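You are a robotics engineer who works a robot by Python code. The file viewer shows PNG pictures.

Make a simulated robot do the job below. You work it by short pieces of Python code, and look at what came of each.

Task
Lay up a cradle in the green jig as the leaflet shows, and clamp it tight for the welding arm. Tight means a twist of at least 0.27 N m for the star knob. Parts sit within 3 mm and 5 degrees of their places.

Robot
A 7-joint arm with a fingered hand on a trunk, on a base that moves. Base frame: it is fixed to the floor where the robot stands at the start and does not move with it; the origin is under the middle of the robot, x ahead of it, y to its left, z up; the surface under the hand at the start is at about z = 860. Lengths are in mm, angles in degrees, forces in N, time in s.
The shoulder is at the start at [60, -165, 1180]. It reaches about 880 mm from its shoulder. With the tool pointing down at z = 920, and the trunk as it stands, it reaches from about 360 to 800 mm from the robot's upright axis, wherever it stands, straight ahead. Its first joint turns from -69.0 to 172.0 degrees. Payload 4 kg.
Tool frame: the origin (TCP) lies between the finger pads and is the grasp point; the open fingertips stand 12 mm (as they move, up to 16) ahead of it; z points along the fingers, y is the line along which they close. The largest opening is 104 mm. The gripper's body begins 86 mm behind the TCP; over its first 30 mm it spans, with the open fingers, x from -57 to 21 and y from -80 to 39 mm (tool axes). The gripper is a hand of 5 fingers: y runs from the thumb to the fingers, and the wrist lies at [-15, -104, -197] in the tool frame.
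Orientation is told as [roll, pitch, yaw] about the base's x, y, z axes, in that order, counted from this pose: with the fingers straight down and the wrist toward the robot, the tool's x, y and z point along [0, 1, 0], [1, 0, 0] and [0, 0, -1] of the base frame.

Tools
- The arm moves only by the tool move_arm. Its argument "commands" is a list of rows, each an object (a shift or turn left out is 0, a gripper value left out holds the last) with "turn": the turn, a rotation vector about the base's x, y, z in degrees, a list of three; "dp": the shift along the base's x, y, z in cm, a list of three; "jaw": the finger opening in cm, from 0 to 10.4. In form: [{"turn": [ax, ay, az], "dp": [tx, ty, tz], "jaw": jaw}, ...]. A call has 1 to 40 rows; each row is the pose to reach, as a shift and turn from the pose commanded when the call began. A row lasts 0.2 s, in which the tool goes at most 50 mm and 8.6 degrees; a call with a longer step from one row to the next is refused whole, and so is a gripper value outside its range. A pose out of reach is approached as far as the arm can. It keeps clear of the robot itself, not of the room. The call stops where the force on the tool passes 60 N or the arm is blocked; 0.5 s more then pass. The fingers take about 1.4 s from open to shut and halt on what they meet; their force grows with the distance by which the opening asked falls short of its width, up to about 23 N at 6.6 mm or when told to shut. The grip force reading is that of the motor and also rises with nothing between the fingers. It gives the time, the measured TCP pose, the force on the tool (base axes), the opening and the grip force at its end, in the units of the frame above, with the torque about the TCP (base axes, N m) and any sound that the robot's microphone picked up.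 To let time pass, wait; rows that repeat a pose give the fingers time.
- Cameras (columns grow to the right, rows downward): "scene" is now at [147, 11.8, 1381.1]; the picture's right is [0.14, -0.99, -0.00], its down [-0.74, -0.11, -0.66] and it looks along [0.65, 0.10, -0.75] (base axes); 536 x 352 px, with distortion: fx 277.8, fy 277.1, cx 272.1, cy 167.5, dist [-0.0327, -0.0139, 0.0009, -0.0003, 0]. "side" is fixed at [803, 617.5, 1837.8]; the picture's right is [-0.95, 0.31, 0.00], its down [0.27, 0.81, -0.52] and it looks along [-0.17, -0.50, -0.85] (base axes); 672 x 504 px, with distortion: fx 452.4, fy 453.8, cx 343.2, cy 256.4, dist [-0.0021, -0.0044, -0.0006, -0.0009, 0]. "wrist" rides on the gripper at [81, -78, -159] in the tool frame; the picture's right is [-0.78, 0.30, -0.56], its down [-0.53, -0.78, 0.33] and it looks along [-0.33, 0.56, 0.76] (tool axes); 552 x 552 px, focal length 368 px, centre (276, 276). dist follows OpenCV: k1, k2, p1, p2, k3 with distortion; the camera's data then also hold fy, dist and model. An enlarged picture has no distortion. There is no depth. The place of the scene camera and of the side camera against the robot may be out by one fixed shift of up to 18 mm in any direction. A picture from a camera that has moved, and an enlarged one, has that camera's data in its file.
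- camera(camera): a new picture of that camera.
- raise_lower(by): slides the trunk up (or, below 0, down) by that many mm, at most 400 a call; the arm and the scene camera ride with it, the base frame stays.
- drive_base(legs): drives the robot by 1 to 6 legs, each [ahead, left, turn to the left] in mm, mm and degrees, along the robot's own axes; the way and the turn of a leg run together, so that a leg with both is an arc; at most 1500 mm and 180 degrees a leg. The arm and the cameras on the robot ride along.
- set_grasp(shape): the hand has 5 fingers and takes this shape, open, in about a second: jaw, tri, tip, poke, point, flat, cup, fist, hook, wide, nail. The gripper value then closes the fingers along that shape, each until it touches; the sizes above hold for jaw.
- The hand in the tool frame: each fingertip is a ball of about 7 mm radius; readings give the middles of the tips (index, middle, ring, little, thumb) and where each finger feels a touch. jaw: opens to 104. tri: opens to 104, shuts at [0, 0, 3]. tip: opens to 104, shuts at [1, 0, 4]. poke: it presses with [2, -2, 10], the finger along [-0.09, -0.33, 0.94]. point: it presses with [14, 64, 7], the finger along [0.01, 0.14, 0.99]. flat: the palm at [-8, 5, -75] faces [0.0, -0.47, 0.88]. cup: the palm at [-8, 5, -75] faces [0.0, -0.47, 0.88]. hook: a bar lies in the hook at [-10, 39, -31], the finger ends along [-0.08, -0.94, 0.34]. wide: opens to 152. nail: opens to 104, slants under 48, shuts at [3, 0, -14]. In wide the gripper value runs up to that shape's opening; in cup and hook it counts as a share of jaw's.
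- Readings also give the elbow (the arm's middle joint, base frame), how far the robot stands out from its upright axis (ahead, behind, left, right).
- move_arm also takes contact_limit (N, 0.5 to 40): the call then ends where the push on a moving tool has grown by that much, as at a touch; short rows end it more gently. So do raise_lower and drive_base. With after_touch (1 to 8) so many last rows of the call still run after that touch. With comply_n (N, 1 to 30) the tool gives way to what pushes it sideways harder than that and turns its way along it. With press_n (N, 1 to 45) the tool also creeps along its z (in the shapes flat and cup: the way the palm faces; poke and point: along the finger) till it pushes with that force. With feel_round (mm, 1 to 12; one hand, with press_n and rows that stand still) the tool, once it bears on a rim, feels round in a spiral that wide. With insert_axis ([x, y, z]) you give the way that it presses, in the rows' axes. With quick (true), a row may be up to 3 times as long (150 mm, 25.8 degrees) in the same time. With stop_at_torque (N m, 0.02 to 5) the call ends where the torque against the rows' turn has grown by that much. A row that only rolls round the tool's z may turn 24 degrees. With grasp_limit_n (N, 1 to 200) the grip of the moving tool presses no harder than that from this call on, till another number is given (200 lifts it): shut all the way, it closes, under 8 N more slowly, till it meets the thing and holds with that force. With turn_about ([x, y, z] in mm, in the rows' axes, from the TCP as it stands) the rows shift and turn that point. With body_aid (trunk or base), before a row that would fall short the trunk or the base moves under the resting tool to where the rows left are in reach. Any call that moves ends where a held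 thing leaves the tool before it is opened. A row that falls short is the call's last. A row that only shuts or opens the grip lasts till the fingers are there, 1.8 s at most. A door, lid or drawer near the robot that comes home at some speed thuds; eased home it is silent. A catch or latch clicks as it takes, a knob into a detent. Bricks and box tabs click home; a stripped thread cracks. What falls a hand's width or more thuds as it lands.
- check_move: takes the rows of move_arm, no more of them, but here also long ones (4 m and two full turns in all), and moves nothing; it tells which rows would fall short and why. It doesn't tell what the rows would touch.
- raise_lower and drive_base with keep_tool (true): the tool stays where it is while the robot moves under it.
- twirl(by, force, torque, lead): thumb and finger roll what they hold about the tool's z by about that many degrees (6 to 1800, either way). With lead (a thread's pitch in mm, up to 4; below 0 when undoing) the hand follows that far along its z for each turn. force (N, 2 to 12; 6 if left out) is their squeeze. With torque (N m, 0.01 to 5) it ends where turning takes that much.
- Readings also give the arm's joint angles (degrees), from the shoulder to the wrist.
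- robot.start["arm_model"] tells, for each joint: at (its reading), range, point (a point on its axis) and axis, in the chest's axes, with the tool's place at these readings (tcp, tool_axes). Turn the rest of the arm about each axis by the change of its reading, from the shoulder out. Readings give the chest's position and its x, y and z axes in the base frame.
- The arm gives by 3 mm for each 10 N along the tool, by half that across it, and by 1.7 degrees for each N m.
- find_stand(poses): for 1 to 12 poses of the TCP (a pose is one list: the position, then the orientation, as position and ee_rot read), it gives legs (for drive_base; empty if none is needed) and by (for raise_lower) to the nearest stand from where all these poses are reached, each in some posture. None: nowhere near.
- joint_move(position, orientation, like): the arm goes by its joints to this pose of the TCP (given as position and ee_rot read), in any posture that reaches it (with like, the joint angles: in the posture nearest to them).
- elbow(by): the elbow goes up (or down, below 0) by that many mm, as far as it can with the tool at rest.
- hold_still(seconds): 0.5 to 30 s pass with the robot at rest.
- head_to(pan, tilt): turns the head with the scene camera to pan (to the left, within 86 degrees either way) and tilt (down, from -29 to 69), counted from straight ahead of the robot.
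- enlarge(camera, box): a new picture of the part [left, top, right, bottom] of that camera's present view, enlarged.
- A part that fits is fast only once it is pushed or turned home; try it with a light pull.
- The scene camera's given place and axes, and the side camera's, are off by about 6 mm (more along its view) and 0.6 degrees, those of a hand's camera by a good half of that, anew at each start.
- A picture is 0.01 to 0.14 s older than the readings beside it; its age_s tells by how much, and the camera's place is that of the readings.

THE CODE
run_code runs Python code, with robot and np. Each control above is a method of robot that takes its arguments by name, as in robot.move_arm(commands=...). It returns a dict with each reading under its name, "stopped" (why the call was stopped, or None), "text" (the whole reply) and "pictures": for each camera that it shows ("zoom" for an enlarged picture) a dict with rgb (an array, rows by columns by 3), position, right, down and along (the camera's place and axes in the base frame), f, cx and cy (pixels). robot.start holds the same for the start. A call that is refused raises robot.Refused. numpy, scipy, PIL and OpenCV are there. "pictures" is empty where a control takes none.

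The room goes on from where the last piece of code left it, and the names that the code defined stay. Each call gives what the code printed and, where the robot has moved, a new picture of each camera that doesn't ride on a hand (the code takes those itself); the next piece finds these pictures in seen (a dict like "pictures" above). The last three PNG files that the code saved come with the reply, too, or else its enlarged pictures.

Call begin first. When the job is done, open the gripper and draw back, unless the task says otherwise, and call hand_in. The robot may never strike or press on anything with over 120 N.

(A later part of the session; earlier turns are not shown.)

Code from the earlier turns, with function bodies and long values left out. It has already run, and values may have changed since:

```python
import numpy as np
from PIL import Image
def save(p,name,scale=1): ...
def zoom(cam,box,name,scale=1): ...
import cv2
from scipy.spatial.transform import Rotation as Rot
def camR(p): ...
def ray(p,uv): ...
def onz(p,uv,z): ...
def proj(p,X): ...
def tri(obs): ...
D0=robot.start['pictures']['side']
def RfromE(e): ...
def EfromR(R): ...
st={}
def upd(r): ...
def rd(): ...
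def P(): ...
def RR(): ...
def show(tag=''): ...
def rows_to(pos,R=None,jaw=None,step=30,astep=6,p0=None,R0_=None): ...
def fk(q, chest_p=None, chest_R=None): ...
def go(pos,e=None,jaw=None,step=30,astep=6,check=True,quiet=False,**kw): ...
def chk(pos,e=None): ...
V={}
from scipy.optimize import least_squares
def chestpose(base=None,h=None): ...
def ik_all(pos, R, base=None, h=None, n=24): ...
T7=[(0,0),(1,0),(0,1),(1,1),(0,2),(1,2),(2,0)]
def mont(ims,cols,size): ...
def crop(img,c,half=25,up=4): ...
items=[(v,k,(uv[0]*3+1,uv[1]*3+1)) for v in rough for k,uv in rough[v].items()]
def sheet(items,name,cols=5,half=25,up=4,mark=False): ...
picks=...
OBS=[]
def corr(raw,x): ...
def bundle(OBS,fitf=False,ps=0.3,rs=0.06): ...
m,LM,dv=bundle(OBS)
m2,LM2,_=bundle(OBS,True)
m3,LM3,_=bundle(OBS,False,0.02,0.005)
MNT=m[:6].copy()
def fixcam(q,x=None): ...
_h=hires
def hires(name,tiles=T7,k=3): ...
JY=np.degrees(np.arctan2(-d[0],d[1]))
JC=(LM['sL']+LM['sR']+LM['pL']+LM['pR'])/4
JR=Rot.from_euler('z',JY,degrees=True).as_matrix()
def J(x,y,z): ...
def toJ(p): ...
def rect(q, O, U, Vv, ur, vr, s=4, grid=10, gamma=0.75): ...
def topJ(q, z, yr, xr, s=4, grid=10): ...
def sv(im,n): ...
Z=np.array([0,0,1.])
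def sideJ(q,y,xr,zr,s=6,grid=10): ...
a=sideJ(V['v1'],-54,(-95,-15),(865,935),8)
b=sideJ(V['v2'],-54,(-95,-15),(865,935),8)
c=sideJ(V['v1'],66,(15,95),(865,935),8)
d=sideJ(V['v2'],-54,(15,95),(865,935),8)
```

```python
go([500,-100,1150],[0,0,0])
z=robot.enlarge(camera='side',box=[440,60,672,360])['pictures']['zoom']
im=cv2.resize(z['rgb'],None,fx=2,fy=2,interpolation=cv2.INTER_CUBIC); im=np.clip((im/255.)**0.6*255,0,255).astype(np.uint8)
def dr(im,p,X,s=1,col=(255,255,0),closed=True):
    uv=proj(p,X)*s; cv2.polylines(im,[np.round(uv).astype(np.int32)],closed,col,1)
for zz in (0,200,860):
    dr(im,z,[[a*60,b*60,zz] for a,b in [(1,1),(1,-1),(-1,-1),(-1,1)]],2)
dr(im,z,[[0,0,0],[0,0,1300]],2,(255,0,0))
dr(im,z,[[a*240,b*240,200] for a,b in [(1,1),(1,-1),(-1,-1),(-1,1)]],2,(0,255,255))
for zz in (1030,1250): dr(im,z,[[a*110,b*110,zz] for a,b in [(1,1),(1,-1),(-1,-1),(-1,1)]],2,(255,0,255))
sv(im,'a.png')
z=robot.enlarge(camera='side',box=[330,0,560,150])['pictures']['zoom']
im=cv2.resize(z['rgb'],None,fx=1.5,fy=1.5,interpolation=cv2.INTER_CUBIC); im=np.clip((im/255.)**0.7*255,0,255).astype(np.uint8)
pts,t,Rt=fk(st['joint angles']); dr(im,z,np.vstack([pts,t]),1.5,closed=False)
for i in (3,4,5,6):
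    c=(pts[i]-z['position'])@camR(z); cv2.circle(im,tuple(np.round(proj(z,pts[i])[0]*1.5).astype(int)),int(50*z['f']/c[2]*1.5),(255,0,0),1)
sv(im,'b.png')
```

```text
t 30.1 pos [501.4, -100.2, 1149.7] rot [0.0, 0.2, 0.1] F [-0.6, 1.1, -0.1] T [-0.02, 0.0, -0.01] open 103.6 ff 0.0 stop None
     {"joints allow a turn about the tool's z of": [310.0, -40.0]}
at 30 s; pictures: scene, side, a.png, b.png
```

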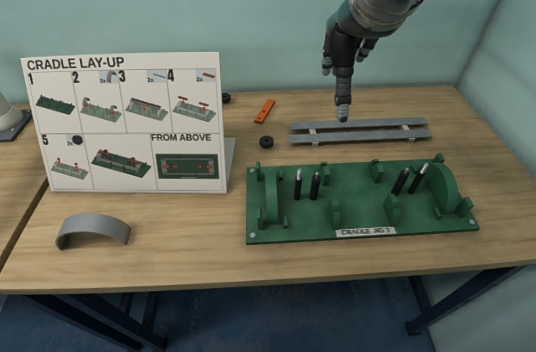

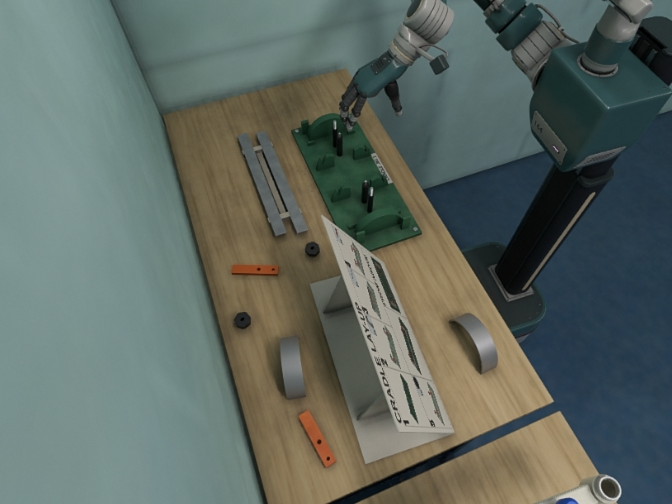

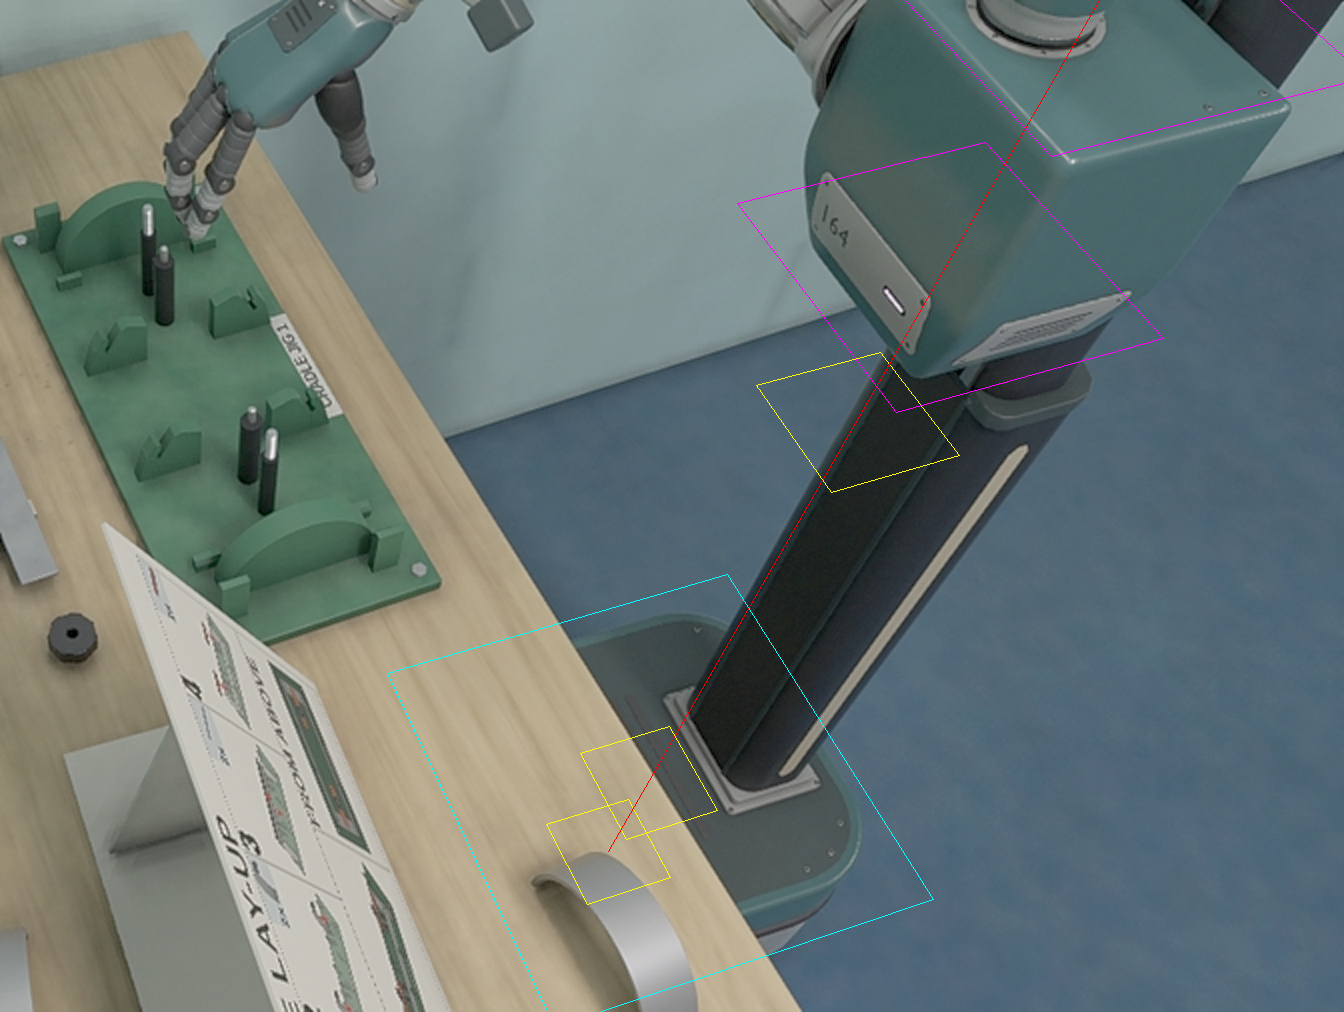

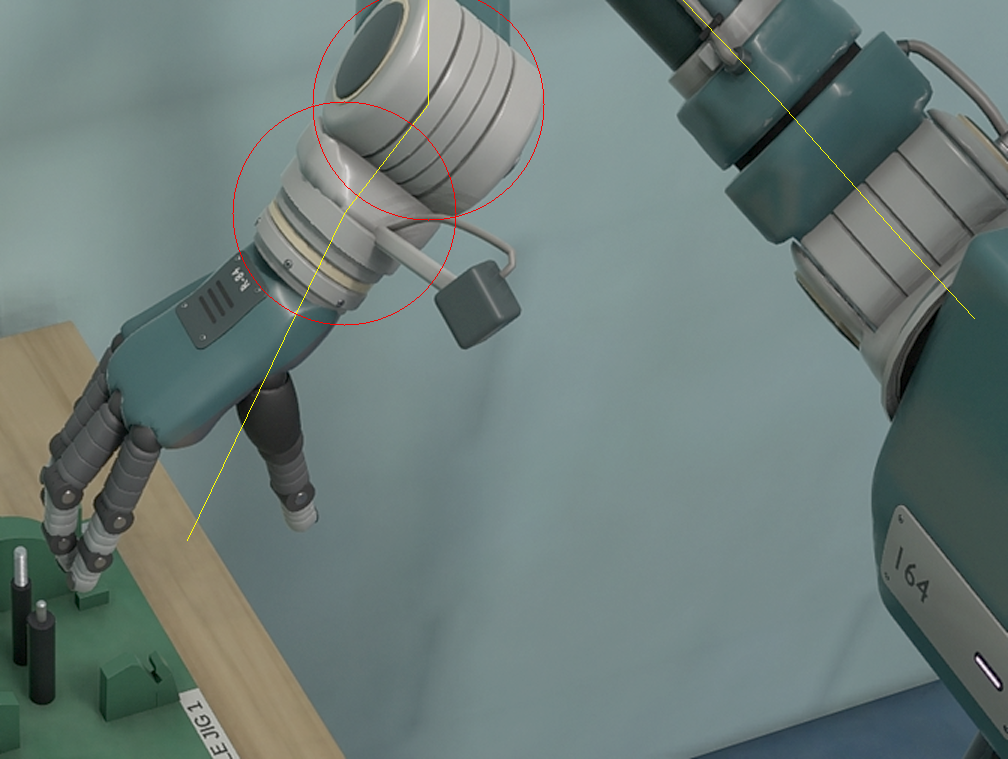

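```python
go([440,-20,1150],[0,0,0])
upd(robot.drive_base(legs=[[-50,250,0]])); show(); print(st['robot x, y, heading'])
go([410,300,1080],[0,0,0]); rd()
q=hires('a0',tiles=[(0,0),(0,1),(1,1),(0,2),(1,2),(1,0)])
print(st['joint angles'],st['elbow'])
sv(cv2.resize(q['rgb'],(828,828),interpolation=cv2.INTER_AREA),'a.png')
def top(q,z,xr,yr,s=4,grid=10): return rect(q,[0,0,z],[0,-1,0],[1,0,0],(-yr[1],-yr[0]),xr,s,grid)
sv(top(q,860,(340,470),(270,460),5),'b.png')
```

```text
t 32.0 pos [438.1, -21.0, 1150.8] rot [0.0, -0.3, -0.1] F [-0.7, -0.4, -0.4] T [0.0, -0.03, 0.04] open 103.6 ff 0.0 stop None
     {"joints allow a turn about the tool's z of": [310.0, -60.0]}
 t 34.3 pos [387.5, 230.0, 1152.0] rot [0.0, -0.3, 0.3] F [0.2, 0.9, 0.1] T [-0.04, 0.03, 0.01] open 103.6 ff 0.0 stop None
[-49.4, 243.8, 0.4]
 t 36.1 pos [410.8, 297.9, 1078.4] rot [-0.1, 0.0, 0.0] F [0.9, 0.3, 0.2] T [0.03, -0.03, -0.02] open 103.6 ff 0.0 stop None
     {"joints allow a turn about the tool's z of": [300.0, -60.0]}
[126.4, 21.1, -108.2, 119.4, -99.9, 74.6, -80.0] [273.6, -22.3, 1366.4]
at 37 s; pictures: scene, side, a.png, b.png
```

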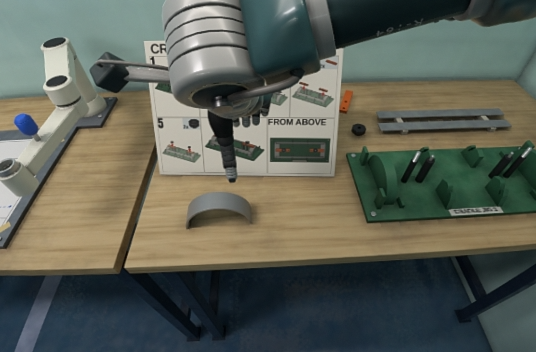

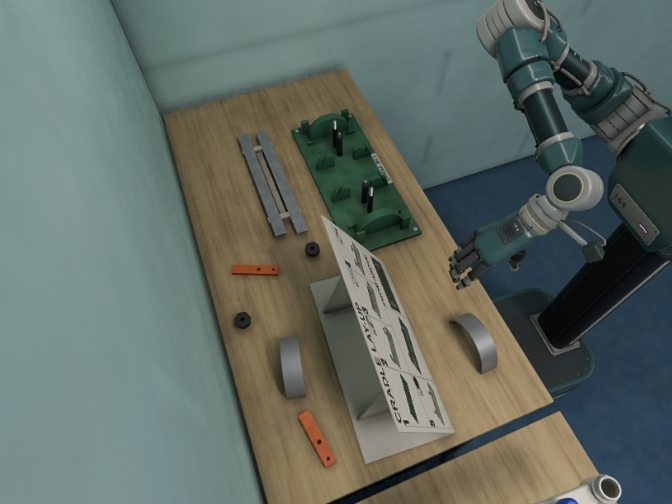

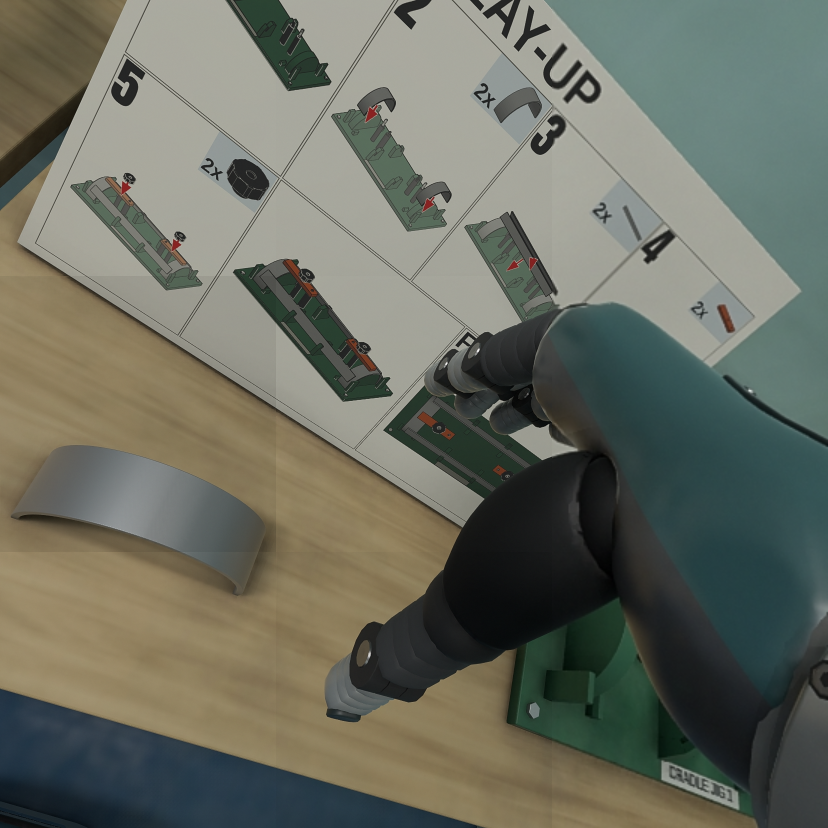

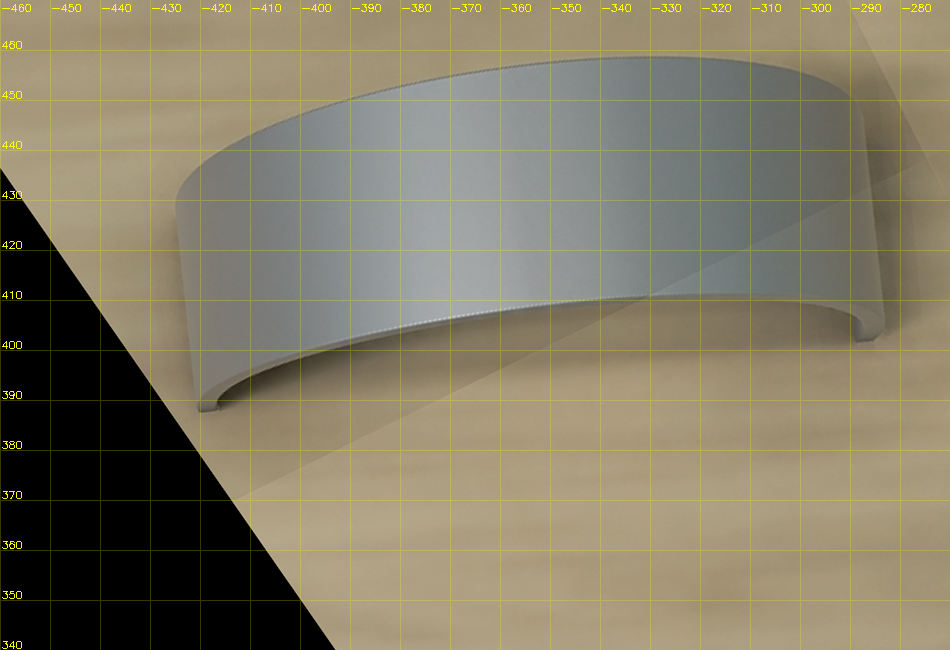

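```python
def uv2(a): return np.array([np.cos(np.radians(a)),np.sin(np.radians(a)),0.])
q=V['a0']
sv(rect(q,[394.8,352.9,0],-uv2(96.1),Z,(-80,80),(850,940),6),'a.png')
sv(topJ(q,875.4,(-260,-160),(-115,-45),8),'b.png')
def tooltrue(q=None):
    # tool pose from the wrist camera's reported place
    if q is None: q=robot.camera(camera='wrist')['pictures']['wrist']
    raw=q.get('raw',q); Rc=camR(raw); Rt=Rc@CAMR.T
    return np.asarray(raw['position'])-Rt@CAMP,Rt
CAMP=np.mean([V[v]['R'].T@(V[v]['raw']['position']-V[v]['tcp']) for v in V],0)
CAMR=Rot.from_matrix([V[v]['R'].T@camR(V[v]['raw']) for v in V]).mean().as_matrix()
print(CAMP,np.round(CAMR.T,3).tolist())
for v in V:
    t,Rt=tooltrue(V[v]); print(v,t-V[v]['tcp'],EfromR(Rt)-EfromR(V[v]['R']))
```

```text
[  81.   -78.5 -158.9] [[-0.776, 0.297, -0.556], [-0.535, -0.777, 0.332], [-0.334, 0.555, 0.762]]
v0 [-0.5  0.  -0.1] [ 0.1 -0.   0.1]
v1 [ 1.5 -0.7 -1.2] [0.  0.1 0.1]
v2 [ 0.2 -1.2  0.8] [-0.  -0.  -0.2]
v3 [0.9 0.1 0.1] [-0.1  0.1  0. ]
v4 [ 0.5 -0.1  1.2] [0. 0. 0.]
v5 [ 0.4  0.1 -1. ] [-0.  -0.  -0.1]
v6 [2.1 0.2 0.3] [ 0.  -0.1  0. ]
a0 [-1.2 -0.7 -0.2] [-0.   0.   0.1]
at 37 s; pictures: a.png, b.png
```

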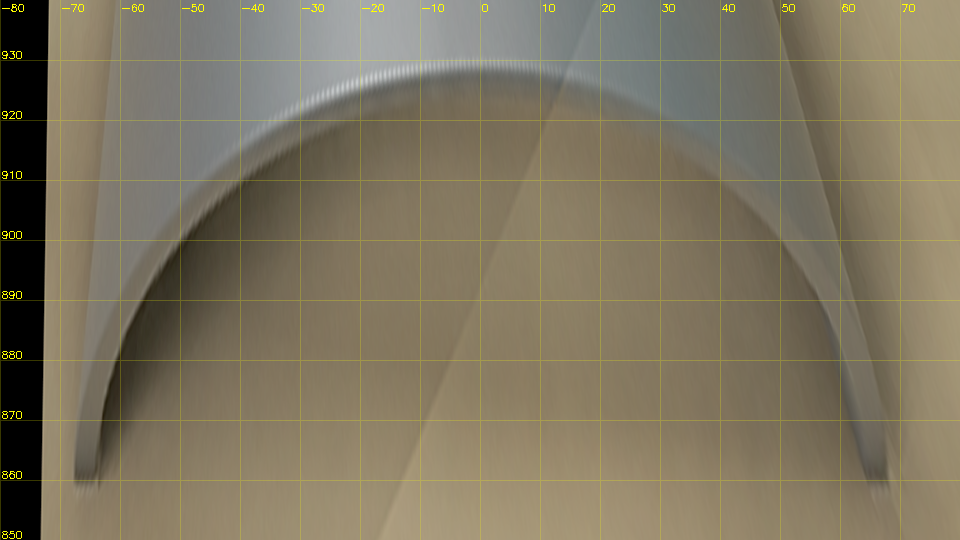

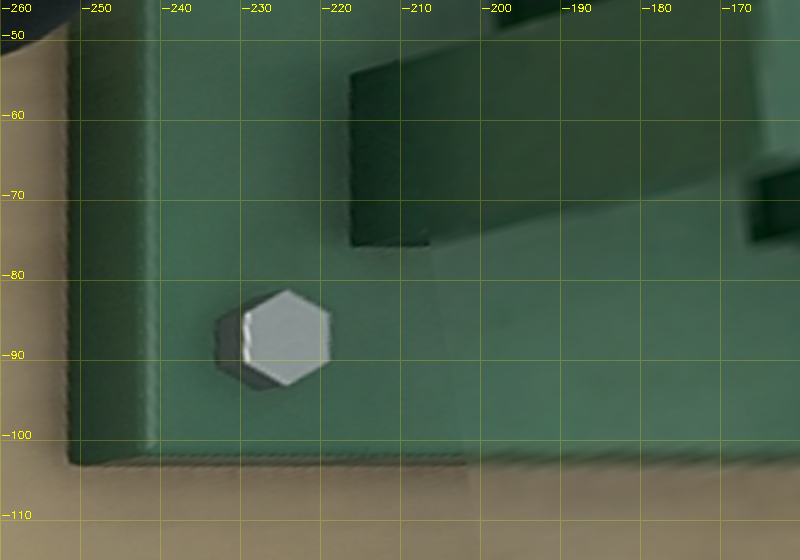

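```python
def jaw(w,n=1,**kw):
    return upd(robot.move_arm(commands=[{'jaw':w/10}]*n,**kw))
upd(robot.set_grasp(shape='tri')); print(st['opening'],st['fingertips'])
ims=[]
for w in (80,60,40,30,20):
    jaw(w,2); print(w,st['opening'],st['finger_force'],st['fingertips'])
    if w in (40,):
        c=proj(D0,P()+[0,0,40])[0]
        ims.append(robot.enlarge(camera='side',box=[int(c[0]-45),int(c[1]-34),int(c[0]+45),int(c[1]+34)])['pictures']['zoom']['rgb'])
        w_=robot.enlarge(camera='wrist',box=[170,200,420,450])['pictures']['zoom']['rgb']
sv(np.clip((ims[0]/255.)**0.6*255,0,255).astype(np.uint8),'a.png'); sv(w_,'b.png')
jaw(70,2)
```

```text
101.9 [[8.9, 58.3, 3.4], [-8.9, 58.0, 3.7], [-25.1, -8.3, -50.4], [-37.2, -9.2, -56.2], [1.1, -59.8, 1.2]]
80 79.2 0.1 [[8.6, 47.1, 4.5], [-9.5, 47.3, 3.5], [-24.7, -7.3, -55.1], [-35.9, -8.0, -60.8], [-0.1, -47.1, 3.6]]
60 59.7 0.0 [[9.0, 36.1, 4.9], [-8.4, 37.2, 3.9], [-24.7, -7.3, -55.1], [-36.0, -7.6, -61.0], [0.1, -37.8, 3.0]]
40 39.8 0.0 [[8.9, 26.6, 3.6], [-9.0, 27.5, 3.8], [-25.7, -7.3, -55.4], [-35.5, -8.1, -61.8], [-0.2, -28.2, 3.3]]
30 30.4 0.0 [[9.5, 22.3, 3.4], [-9.4, 22.6, 4.3], [-25.7, -7.3, -55.4], [-35.5, -8.1, -61.8], [0.1, -22.7, 2.5]]
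20 20.6 0.1 [[8.1, 16.8, 4.0], [-7.8, 16.9, 3.6], [-25.7, -7.3, -55.4], [-35.5, -8.1, -61.8], [0.2, -17.8, 2.7]]
at 45 s; pictures: scene, side, a.png, b.png
```

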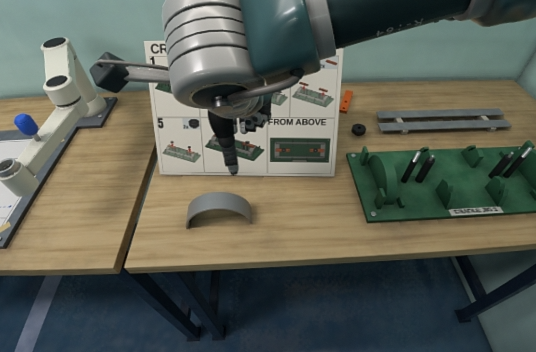

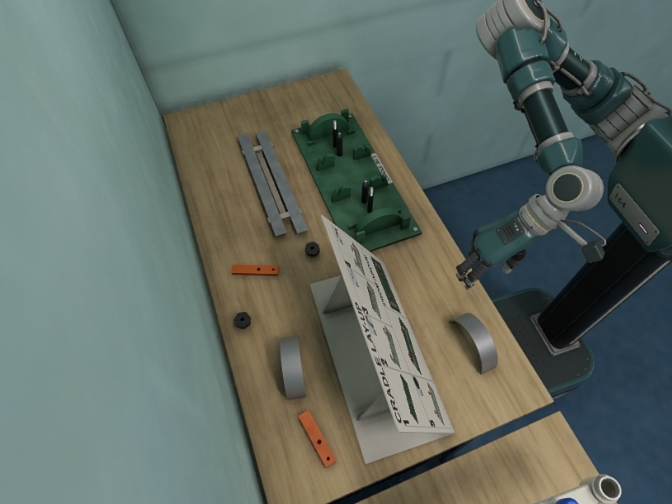

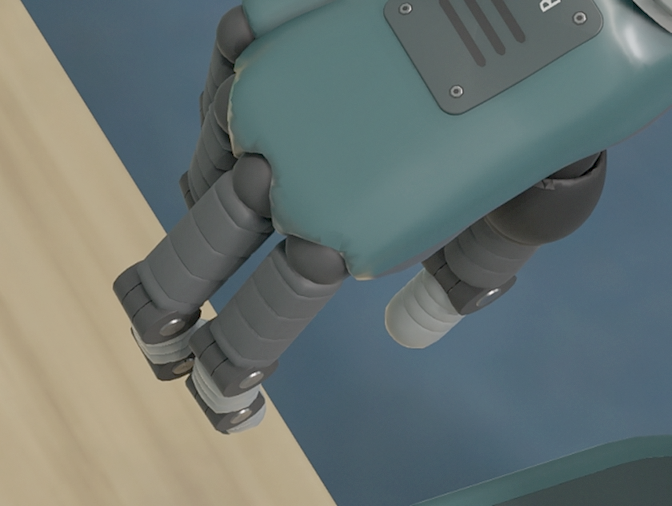

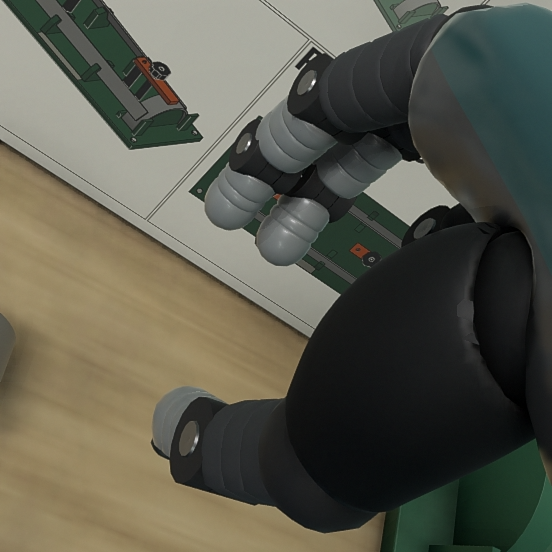

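```python
def fine(pos,e,tol=0.5,atol=0.3,n=4,quiet=False,**kw):
    R=RfromE(e) if np.ndim(e)==1 else np.asarray(e); pos=np.asarray(pos,float)
    for i in range(n+1):
        t,Rt=tooltrue(); d=pos-t; rv=Rot.from_matrix(R@Rt.T).as_rotvec(degrees=True)
        if (np.linalg.norm(d)<tol and np.linalg.norm(rv)<atol) or i==n: break
        rows=rows_to(pos,R,None,10,3,t,Rt); upd(robot.move_arm(commands=rows,**kw))
        if st['stopped']: print('STOP',st['stopped']); t,Rt=tooltrue(); break
    if not quiet: print('fine: at',t,EfromR(Rt),'err',pos-t,'iters',i,'F',st['ft_force'])
    return t,Rt
def ov(q,X,col=(255,0,0),closed=False,img=None,th=1):
    img=q['rgb'] if img is None else img
    cv2.polylines(img,[np.round(proj(q,X)*16).astype(np.int32)],closed,col,th,cv2.LINE_AA,4)
def wz(box,cam='wrist'):
    z=dict(robot.enlarge(camera=cam,box=[int(b) for b in box])['pictures']['zoom']); z['rgb']=np.ascontiguousarray(z['rgb']).copy()
    z['cx']-=0.5; z['cy']-=0.5
    if cam=='wrist':
        z['raw']={kk:np.array(z[kk]) for kk in ('position','right','down','along')}; fixcam(z)
    return z
def bright(im,g=0.7): return np.clip((im/255.)**g*255,0,255).astype(np.uint8)
def archlines(c,R,w=40):
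    # c: centre of the ring (foot level), R columns: axis(width), span, up
    th=np.linspace(0,np.pi,40); L=[]
    for s in (-w/2,w/2):
        for r in (64,68): L.append(np.array([c+R@np.array([s,r*np.cos(t),r*np.sin(t)]) for t in th]))
    return L
def Rz(a): return Rot.from_euler('z',a,degrees=True).as_matrix()
A=np.array([414.7,355.0,860])
go([414.7,355,1000],[0,0,6.1]); go([414.7,355,960],[0,0,6.1],step=15); fine([414.7,355,950],[0,0,6.1])
z=wz([60,130,420,490])
for L in archlines(A,Rz(6.1)): ov(z,L)
sv(cv2.resize(bright(z['rgb']),None,fx=1.5,fy=1.5),'a.png')
```

```text
t 46.1 pos [415.4, 355.5, 1001.8] rot [0.3, 0.0, 6.1] F [0.0, 0.2, 1.2] T [0.04, 0.01, 0.03] open 69.1 ff 0.0 stop None
     {"joints allow a turn about the tool's z of": [310.0, -60.0]}
 t 47.9 pos [413.3, 354.1, 958.3] rot [-0.1, 0.0, 6.0] F [0.3, -0.4, 0.3] T [-0.04, 0.02, 0.02] open 69.1 ff 0.0 stop None
     {"joints allow a turn about the tool's z of": [300.0, -50.0]}
fine: at [413.7 356.5 950. ] [ 0.1 -0.1  6.2] err [ 1.  -1.5  0. ] iters 4 F [0.2, 0.2, -0.4]
at 50 s; pictures: scene, side, a.png
```

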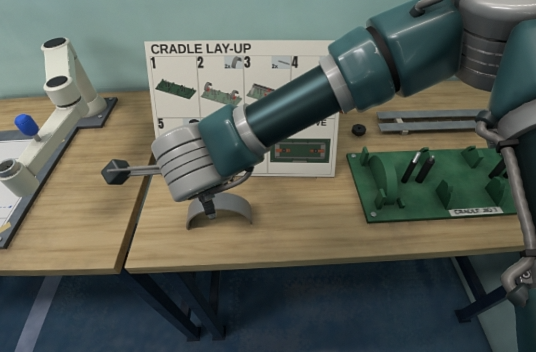

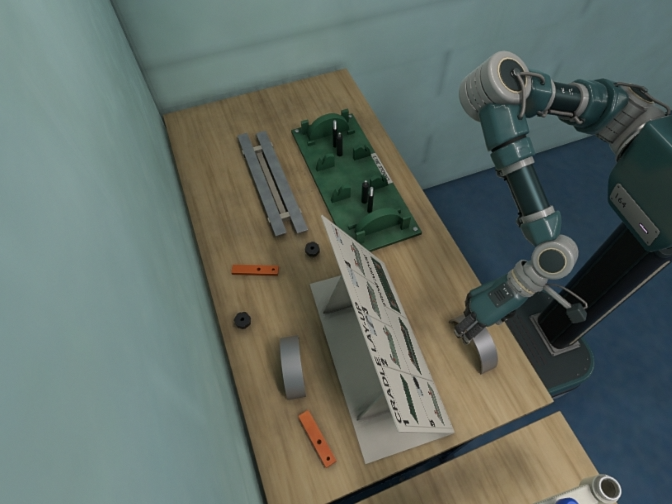

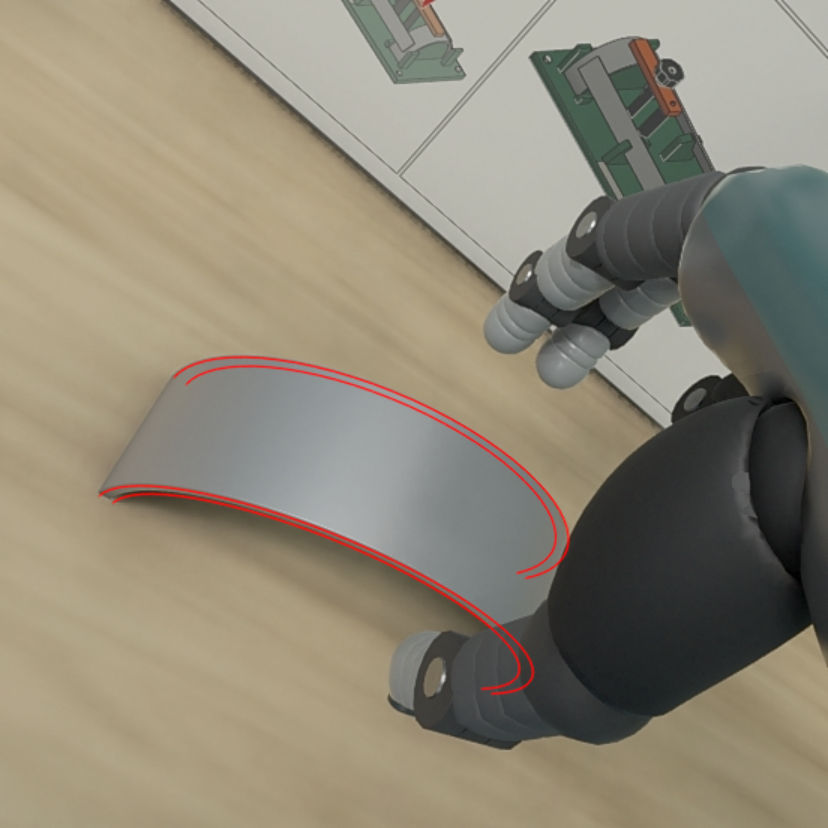

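```python
def mv(d,rv=(0,0,0),n=1,hold=0,**kw):
    d=np.asarray(d,float); rv=np.asarray(rv,float)
    rows=[{'dp':list(map(float,d*i/n/10)),'turn':list(map(float,rv*i/n))} for i in range(1,n+1)]
    rows+= [rows[-1]]*hold
    return upd(robot.move_arm(commands=rows,**kw))
t0,_=tooltrue(); print(t0,tooltrue()[0],P())
cum=np.zeros(3)
for d,h in [((0,0,0),2),((1,0,0),0),((1,0,0),0),((1,0,0),0),((-1,0,0),0),((-1,0,0),0),((-1,0,0),0),((0,1,0),3),((0,1,0),3),((0,1,0),3),((0,-1,0),3),((0,-1,0),3),((0,-1,0),3),((0,0,1),3),((0,0,1),3),((0,0,-1),3),((0,0,-1),3)]:
    mv(d,hold=h); cum+=d; t,Rt=tooltrue(); print(cum,'cam',t-t0,'read',P()-t0,EfromR(Rt),st['time_s'],st['elbow'])
```

```text
[413.7 356.5 950. ] [413.7 356.5 950. ] [413.7 356.8 949.3]
[0. 0. 0.] cam [-0.1  0.2 -0.2] read [ 0.   0.6 -1. ] [ 0.1 -0.2  6.1] 51.2 [330.0, 48.9, 1298.5]
[1. 0. 0.] cam [-0.1  0.2 -0.2] read [ 0.   0.6 -1. ] [ 0.1 -0.2  6.1] 51.5 [330.0, 48.9, 1298.5]
[2. 0. 0.] cam [ 2.7  0.6 -0.7] read [ 1.9  0.  -0.8] [ 0.  -0.2  6.3] 51.9 [330.0, 48.9, 1298.5]
[3. 0. 0.] cam [ 2.5 -0.4 -2.3] read [ 2.5  0.1 -1.8] [ 0.  -0.2  6.1] 52.3 [330.0, 48.9, 1298.5]
[2. 0. 0.] cam [ 3.4 -1.3 -0.8] read [ 2.7  0.  -1. ] [ 0.1 -0.1  6.1] 52.9 [330.0, 51.3, 1301.2]
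[1. 0. 0.] cam [ 2.4 -1.2 -1.3] read [ 1.7 -0.7 -0.5] [ 0.1 -0.2  6.2] 53.4 [328.4, 50.0, 1298.1]
[0. 0. 0.] cam [ 0.8  1.9 -1.7] read [ 1.  -0.1 -0.6] [ 0.1 -0.1  6.2] 53.7 [328.4, 50.0, 1298.1]
[0. 1. 0.] cam [ 1.6  0.9 -1.9] read [ 0.7  1.1 -1.6] [-0.  -0.1  6.2] 54.6 [330.5, 52.8, 1298.6]
[0. 2. 0.] cam [ 1.9  2.7 -1.6] read [ 0.9  3.1 -0.7] [ 0.  -0.2  6.2] 55.5 [326.2, 55.2, 1301.7]
[0. 3. 0.] cam [ 0.8  4.7 -1.7] read [ 0.   3.9 -1. ] [ 0.1 -0.2  6.1] 56.4 [326.2, 51.6, 1299.0]
[0. 2. 0.] cam [-0.3  2.3  0.8] read [-0.5  2.5 -1.1] [ 0.1 -0.2  6.2] 57.3 [328.6, 54.9, 1297.5]
[0. 1. 0.] cam [ 1.8  1.2 -1.1] read [-0.7  3.1 -2.2] [-0.  -0.1  6.2] 58.2 [330.2, 53.4, 1296.8]
[0. 0. 0.] cam [ 0.8  1.1 -1.3] read [-1.   0.3 -2.3] [-0.  -0.1  6.1] 59.1 [326.0, 52.6, 1297.7]
[0. 0. 1.] cam [ 0.8 -0.7  0.1] read [-0.2 -1.6  1.3] [ 0.1 -0.1  6.1] 60.0 [327.8, 47.0, 1302.5]
[0. 0. 2.] cam [ 0.7 -0.2  1.8] read [-1.   0.4  0.7] [ 0.1 -0.1  6.2] 60.9 [329.9, 50.1, 1301.5]
[0. 0. 1.] cam [ 0.2 -0.2  0.9] read [ 0.6 -0.9  0.1] [-0.  -0.2  6.2] 61.8 [327.4, 50.4, 1298.0]
[0. 0. 0.] cam [ 0.3 -0.3 -1.3] read [-0.4  0.3 -1.8] [ 0.1 -0.2  6.1] 62.7 [330.4, 49.2, 1300.4]
at 63 s; pictures: scene, side
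```

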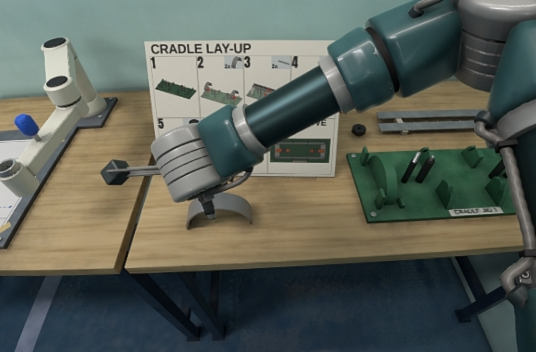

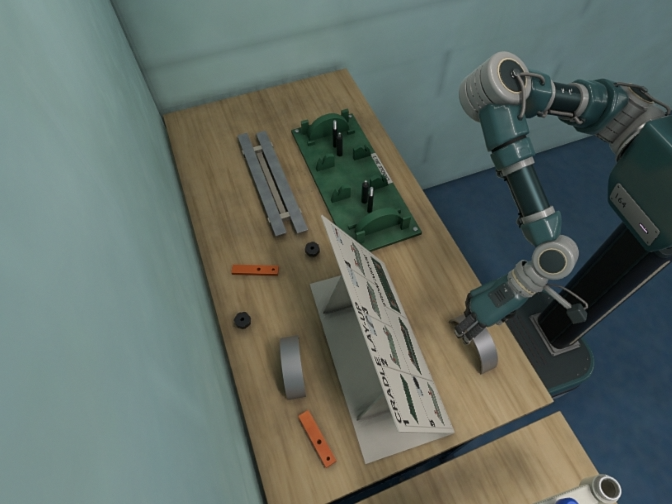

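```python
for v in ['v0','v1','v2','v3','v4','v5','v6']:
    q=V[v]
    if 'raw0' not in q: q['raw0']=dict(q['raw'])
    q['raw']=dict(q['raw0']); q['raw']['position']=(q['raw0']['position']+q['tcp']+q['R']@CAMP)/2
m,LM,dv=bundle(OBS,False,0.5,0.05); print(LM)
MNT=m[:6].copy()
for v in dv: fixcam(V[v],MNT+dv[v])
d=LM['sL']-LM['sR']; JY=np.degrees(np.arctan2(-d[0],d[1])); JC=(LM['sL']+LM['sR']+LM['pL']+LM['pR'])/4; JC[2]=0
JR=Rz(JY); print(JY,JC)
LJ={k:toJ(LM[k]) for k in LM}; print(LJ)
E={}
def meas():
    t,Rt=tooltrue(); return (t+P())/2, Rot.from_matrix([Rt,RR()]).mean().as_matrix()
def einit():
    E['p'],E['R']=meas(); E['v']=0.25; E['last']=P()
def eupd(d,Rd):
    if st['stopped']: einit(); return
    E['p']=E['p']+d; E['R']=Rd@E['R']; E['v']+=0.01+(0.006*np.linalg.norm(d))**2+(0.03*np.linalg.norm(Rot.from_matrix(Rd).as_rotvec(degrees=True)))**2
    if np.allclose(P(),E['last']): return
    E['last']=P(); mp,mR=meas()
    if np.linalg.norm(mp-E['p'])>3: einit(); return
    k=E['v']/(E['v']+0.25); E['p']=E['p']+k*(mp-E['p']); E['v']*=(1-k)
    E['R']=Rot.from_rotvec(max(k,0.4)*Rot.from_matrix(mR@E['R'].T).as_rotvec()).as_matrix()@E['R']
def toR(e): return E['R'] if e is None else (RfromE(e) if np.ndim(e)==1 else np.asarray(e))
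def go(pos,e=None,jaw=None,step=30,astep=6,check=True,quiet=False,hold=1,**kw):
    R=toR(e); pos=np.asarray(pos,float)
    rows=rows_to(pos,R,jaw,step,astep,E['p'],E['R']); rows+=[rows[-1]]*hold
    assert len(rows)<=40,len(rows)
    if check:
        c=robot.check_move(commands=rows)
        if 'would fall short' in c: raise RuntimeError('CHECK: '+c['would fall short'])
    d=pos-E['p']; Rd=R@E['R'].T
    r=upd(robot.move_arm(commands=rows,**kw)); eupd(d,Rd)
    if not quiet: sh()
    return r
def rel(d,rv=None,**kw):
    return go(E['p']+np.asarray(d,float),None if rv is None else Rot.from_rotvec(rv,degrees=True).as_matrix()@E['R'],**kw)
def sh(tag=''):
    known={'stopped','text','time_s','position','ee_rot','ft_force','ft_torque','opening','finger_force','shape','fingertips','joint angles','elbow','trunk travel left (down, up)','robot x, y, heading','stands out','chest position','chest axes','head pan, tilt',"joints allow a turn about the tool's z of"}
    ex={k:v for k,v in st.items() if k not in known}
    print(tag,'est',E['p'],EfromR(E['R']),'F',st['ft_force'],'T',st['ft_torque'],'open',st['opening'],'ff',st['finger_force'],'stop',st['stopped'],ex if ex else '')
def usecam(q):
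    # camera pose from the filtered tool pose
    Rc=E['R']@CAMR
    q['raw']=dict(position=E['p']+E['R']@CAMP,right=Rc[:,0],down=Rc[:,1],along=Rc[:,2]); q['tcp']=E['p'].copy(); q['R']=E['R'].copy()
    return fixcam(q)
_wz=wz
def wz(box): return usecam(_wz(box))
def hires(name,tiles=T7,k=3): return usecam(_h(name,'wrist',k,tiles))
einit()
go([414.7,355,942],[0,0,6.1],jaw=60); go([414.7,355,935],[0,0,6.1]); go([414.7,355,928.3],[0,0,6.1])
z=wz([60,130,420,490])
for L in archlines(A,Rz(6.1)): ov(z,L)
sv(cv2.resize(bright(z['rgb']),None,fx=1.5,fy=1.5),'a.png')
```

```text
mount [-1.07, 1.71, -2.17, 0.01, -0.21, 0.1, -0.0] sd [0.93, 0.71, 1.24, 0.09, 0.09, 0.1, 0.0] rms px 0.20043849024282845 cost 9.888377145591223
v0 [-0.18, 0.6, -0.06, -0.02, -0.02, -0.07]
v1 [0.29, -0.12, -0.06, 0.0, 0.02, 0.03]
v2 [-0.35, -0.32, 0.38, 0.03, -0.01, 0.01]
v3 [-0.11, 0.15, 0.11, 0.02, 0.01, -0.03]
v4 [0.13, -0.09, -0.31, -0.02, -0.0, 0.04]
v5 [0.42, -0.27, 0.08, -0.0, 0.01, 0.01]
v6 [-0.21, 0.08, -0.17, -0.01, -0.0, 0.01]
{'bNR': array([ 445.1, -419. ,  874.7]), 'h1': array([797.1,  33.5, 868.4]), 'h2': array([831.1,  21.2, 868.4]), 'lNL': array([ 415.2, -133.6,  871.5]), 'lNR': array([ 422.3, -253.7,  871.6]), 'pL': array([512.2, -95.8, 953.4]), 'pR': array([ 523.2, -279.5,  953.7]), 'sL': array([510.1, -59.8, 966. ]), 'sR': array([ 525.4, -315.6,  966.2])}
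3.4063828463409918 [ 517.7 -187.7    0. ]
{'bNR': array([ -86.3, -226.6,  874.7]), 'h1': array([292. , 204.2, 868.4]), 'h2': array([325.2, 189.9, 868.4]), 'lNL': array([-99.2,  60.1, 871.5]), 'lNR': array([-99.2, -60.2, 871.6]), 'pL': array([ -0.1,  92. , 953.4]), 'pR': array([  0. , -92. , 953.7]), 'sL': array([  0. , 128.1, 966. ]), 'sR': array([   0. , -128.1,  966.2])}
 est [414.5 355.3 942.3] [ 0.  -0.1  6.1] F [0.4, -0.3, 0.9] T [0.02, -0.02, -0.02] open 59.5 ff 0.0 stop None 
 est [414.9 355.1 935.3] [0.1 0.2 6.1] F [-0.2, -0.1, 0.5] T [-0.01, 0.02, -0.01] open 59.8 ff 0.1 stop None 
 est [415.  354.5 928. ] [ 0.1 -0.   5.9] F [-0.2, 0.0, 0.2] T [0.04, 0.02, -0.03] open 59.8 ff 0.0 stop None
at 65 s; pictures: scene, side, a.png
```

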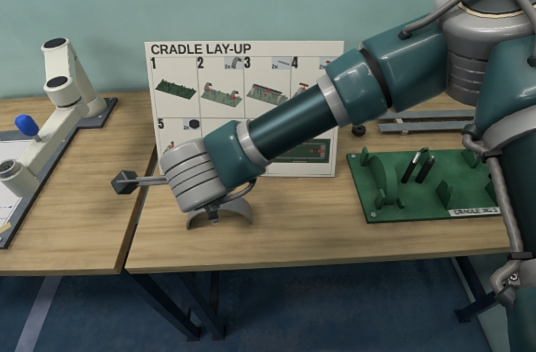

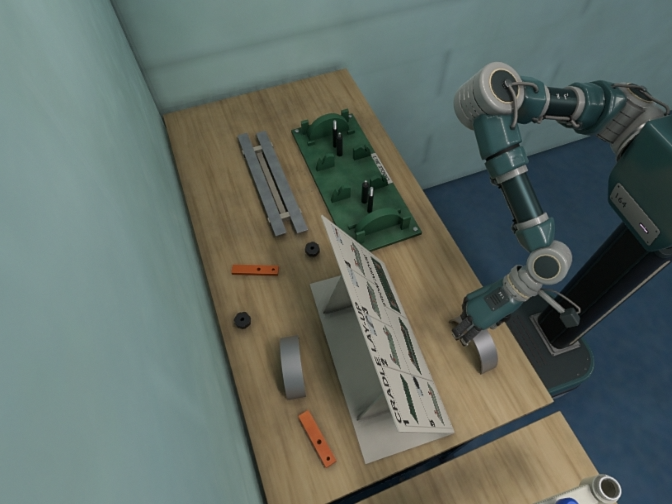

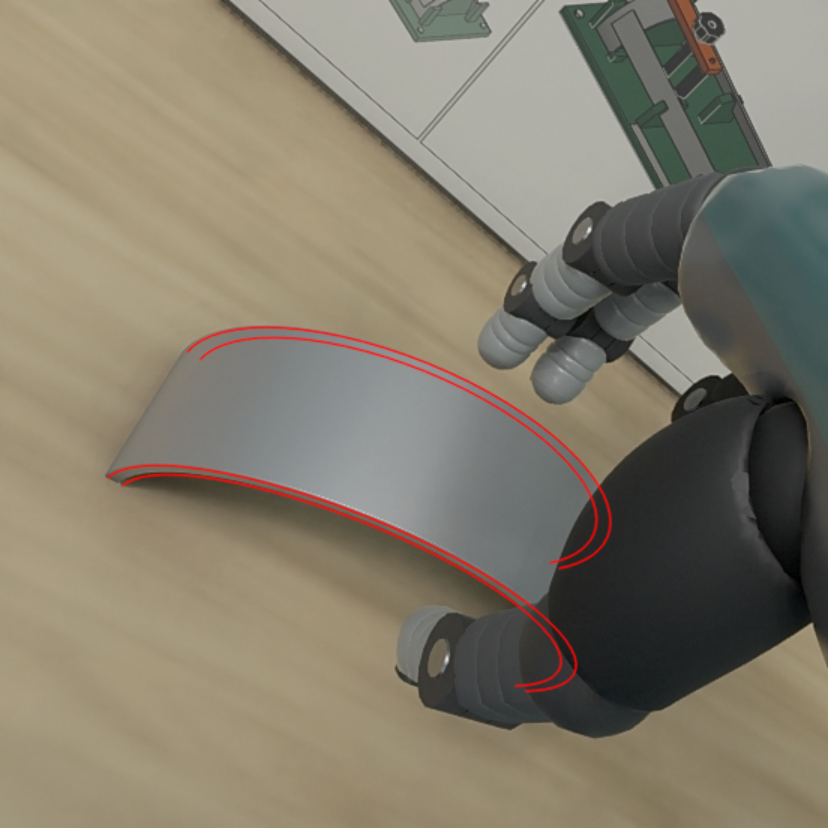

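```python
jaw(46,1); jaw(30,3,grasp_limit_n=14); sh(); print(st['fingertips'])
z=wz([60,130,420,490])
for L in archlines(A,Rz(6.1)): ov(z,L)
a=bright(z['rgb'])
HA=(E['R'].T@(A-E['p']),E['R'].T@Rz(6.1))
rel([0,0,25],step=8); print(st['fingertips'])
z=wz([60,130,420,490])
for L in archlines(E['p']+E['R']@HA[0],E['R']@HA[1]): ov(z,L)
sv(np.hstack([a,bright(z['rgb'])]),'a.png'); rd(); sh()
```

```text
est [415.  354.5 928. ] [ 0.1 -0.   5.9] F [-0.8, -0.5, -0.4] T [0.03, -0.03, -0.04] open 35.0 ff 14.1 stop None {'mean force': [-0.04, -0.33, 0.0], 'touch': [[8.8, 20.2, 4.5], [-9.6, 20.4, 2.7], None, None, [-0.1, -20.1, 3.0]]}
[[9.4, 23.6, 4.3], [-7.9, 25.0, 2.5], [-25.1, -7.3, -62.8], [-35.6, -8.0, -68.1], [-0.2, -25.2, 3.0]]
 est [415.1 354.5 953. ] [ 0.1 -0.   5.8] F [0.8, -1.1, -1.6] T [-0.01, -0.02, 0.01] open 34.9 ff 13.6 stop None {'touch': [[8.9, 19.5, 3.6], [-7.8, 20.3, 2.7], None, None, [0.0, -20.0, 3.0]]}
[[8.6, 25.3, 3.9], [-7.9, 25.0, 2.5], [-25.1, -4.3, -65.6], [-36.7, -6.0, -71.2], [-0.2, -25.2, 3.0]]
 est [415.1 354.5 953. ] [ 0.1 -0.   5.8] F [-1.0, 0.3, -2.4] T [-0.03, -0.02, -0.01] open 34.9 ff 13.3 stop None {'mean force': [-0.03, 0.08, -2.71], 'touch': [[9.3, 20.0, 4.1], [-8.2, 19.8, 3.0], None, None, [-0.1, -20.0, 3.0]]}
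at 70 s; pictures: scene, side, a.png
```

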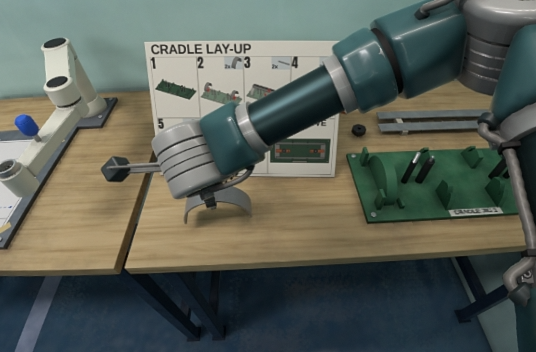

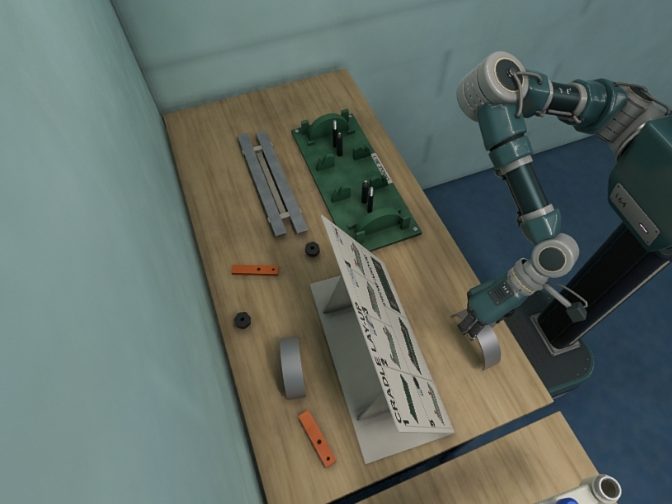

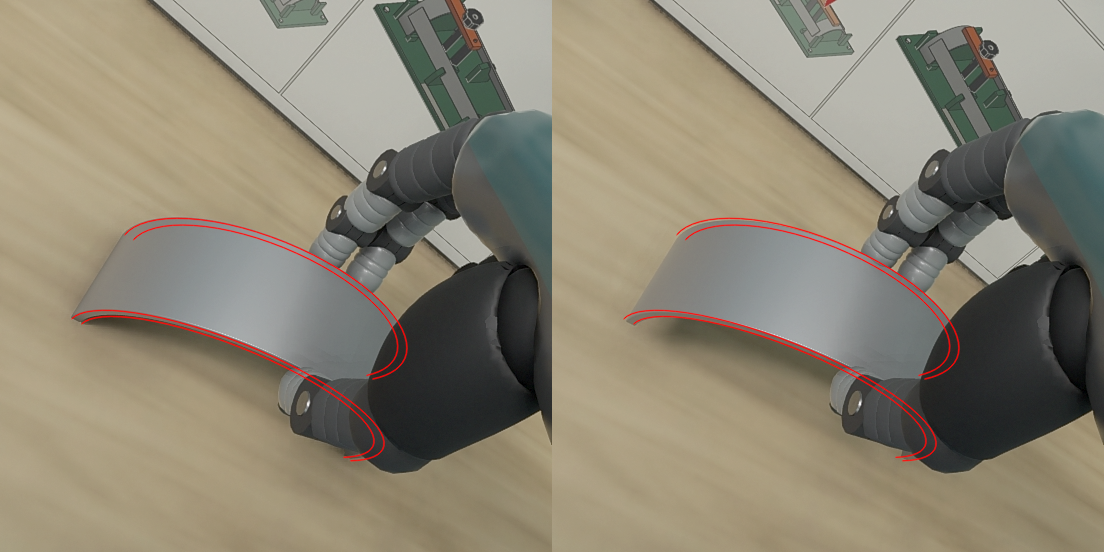

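```python
def drive(x,y,h,**kw):
    bx,by,bh=st['robot x, y, heading']; d=Rz(-bh)@np.array([x-bx,y-by,0])
    if abs(h-bh)>3: raise ValueError('use separate turn')
    upd(robot.drive_base(legs=[[float(d[0]),float(d[1]),float(h-bh)]],**kw)); einit(); sh('drive'); print('base',st['robot x, y, heading'])
def lift(by,**kw):
    upd(robot.raise_lower(by=by,**kw)); einit(); sh('trunk'); print(st['chest position'])
lift(110)
drive(0,-20,0)
go([500,-200,1060],[0,0,-40],step=20,astep=4)
go(J(0,-185,1040),[0,0,JY-90],step=20,astep=4)
print(st['joint angles'],st['elbow'])
q=hires('r0',tiles=[(0,0),(1,0),(0,1),(1,1),(0,2),(1,2)])
sv(cv2.resize(bright(q['rgb']),(1104,1104),interpolation=cv2.INTER_AREA),'a.png')
```

```text
trunk est [ 414.8  355.1 1062.8] [0.1 0.  5.8] F [0.1, 0.7, -2.8] T [0.02, 0.02, -0.02] open 34.9 ff 14.4 stop None {'touch': [[8.5, 20.0, 4.0], [-7.7, 19.7, 2.9], None, None, [0.1, -19.3, 3.3]]}
[-45.1, 245.5, 1291.3]
drive est [ 465.6   88.5 1062.9] [ 0.2 -0.1  5.7] F [0.4, -0.3, -3.5] T [0.0, -0.02, -0.01] open 34.9 ff 14.0 stop None {'touch': [[8.3, 20.7, 3.2], [-7.6, 20.2, 2.8], None, None, [0.2, -20.5, 2.1]]}
base [-0.7, -20.8, 0.4]
 est [ 498.8 -199.8 1059.3] [ -0.3   0.2 -40.1] F [-0.2, 0.9, -2.6] T [-0.01, 0.02, 0.0] open 34.4 ff 14.1 stop None {'touch': [[9.3, 20.3, 4.0], [-8.9, 19.3, 4.0], None, None, [1.5, -19.4, 3.5]]}
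 est [ 531.7 -373.7 1039.5] [ -0.1  -0.4 -86.2] F [-0.6, -0.1, -3.1] T [-0.01, 0.01, 0.0] open 34.3 ff 14.1 stop None {'touch': [[9.1, 19.9, 4.0], [-8.7, 20.1, 4.5], None, None, [1.2, -20.7, 2.2]]}
[107.6, 54.7, -122.9, 100.3, -111.7, 94.9, -48.0] [267.8, -451.7, 1346.1]
at 81 s; pictures: scene, side, a.png
```

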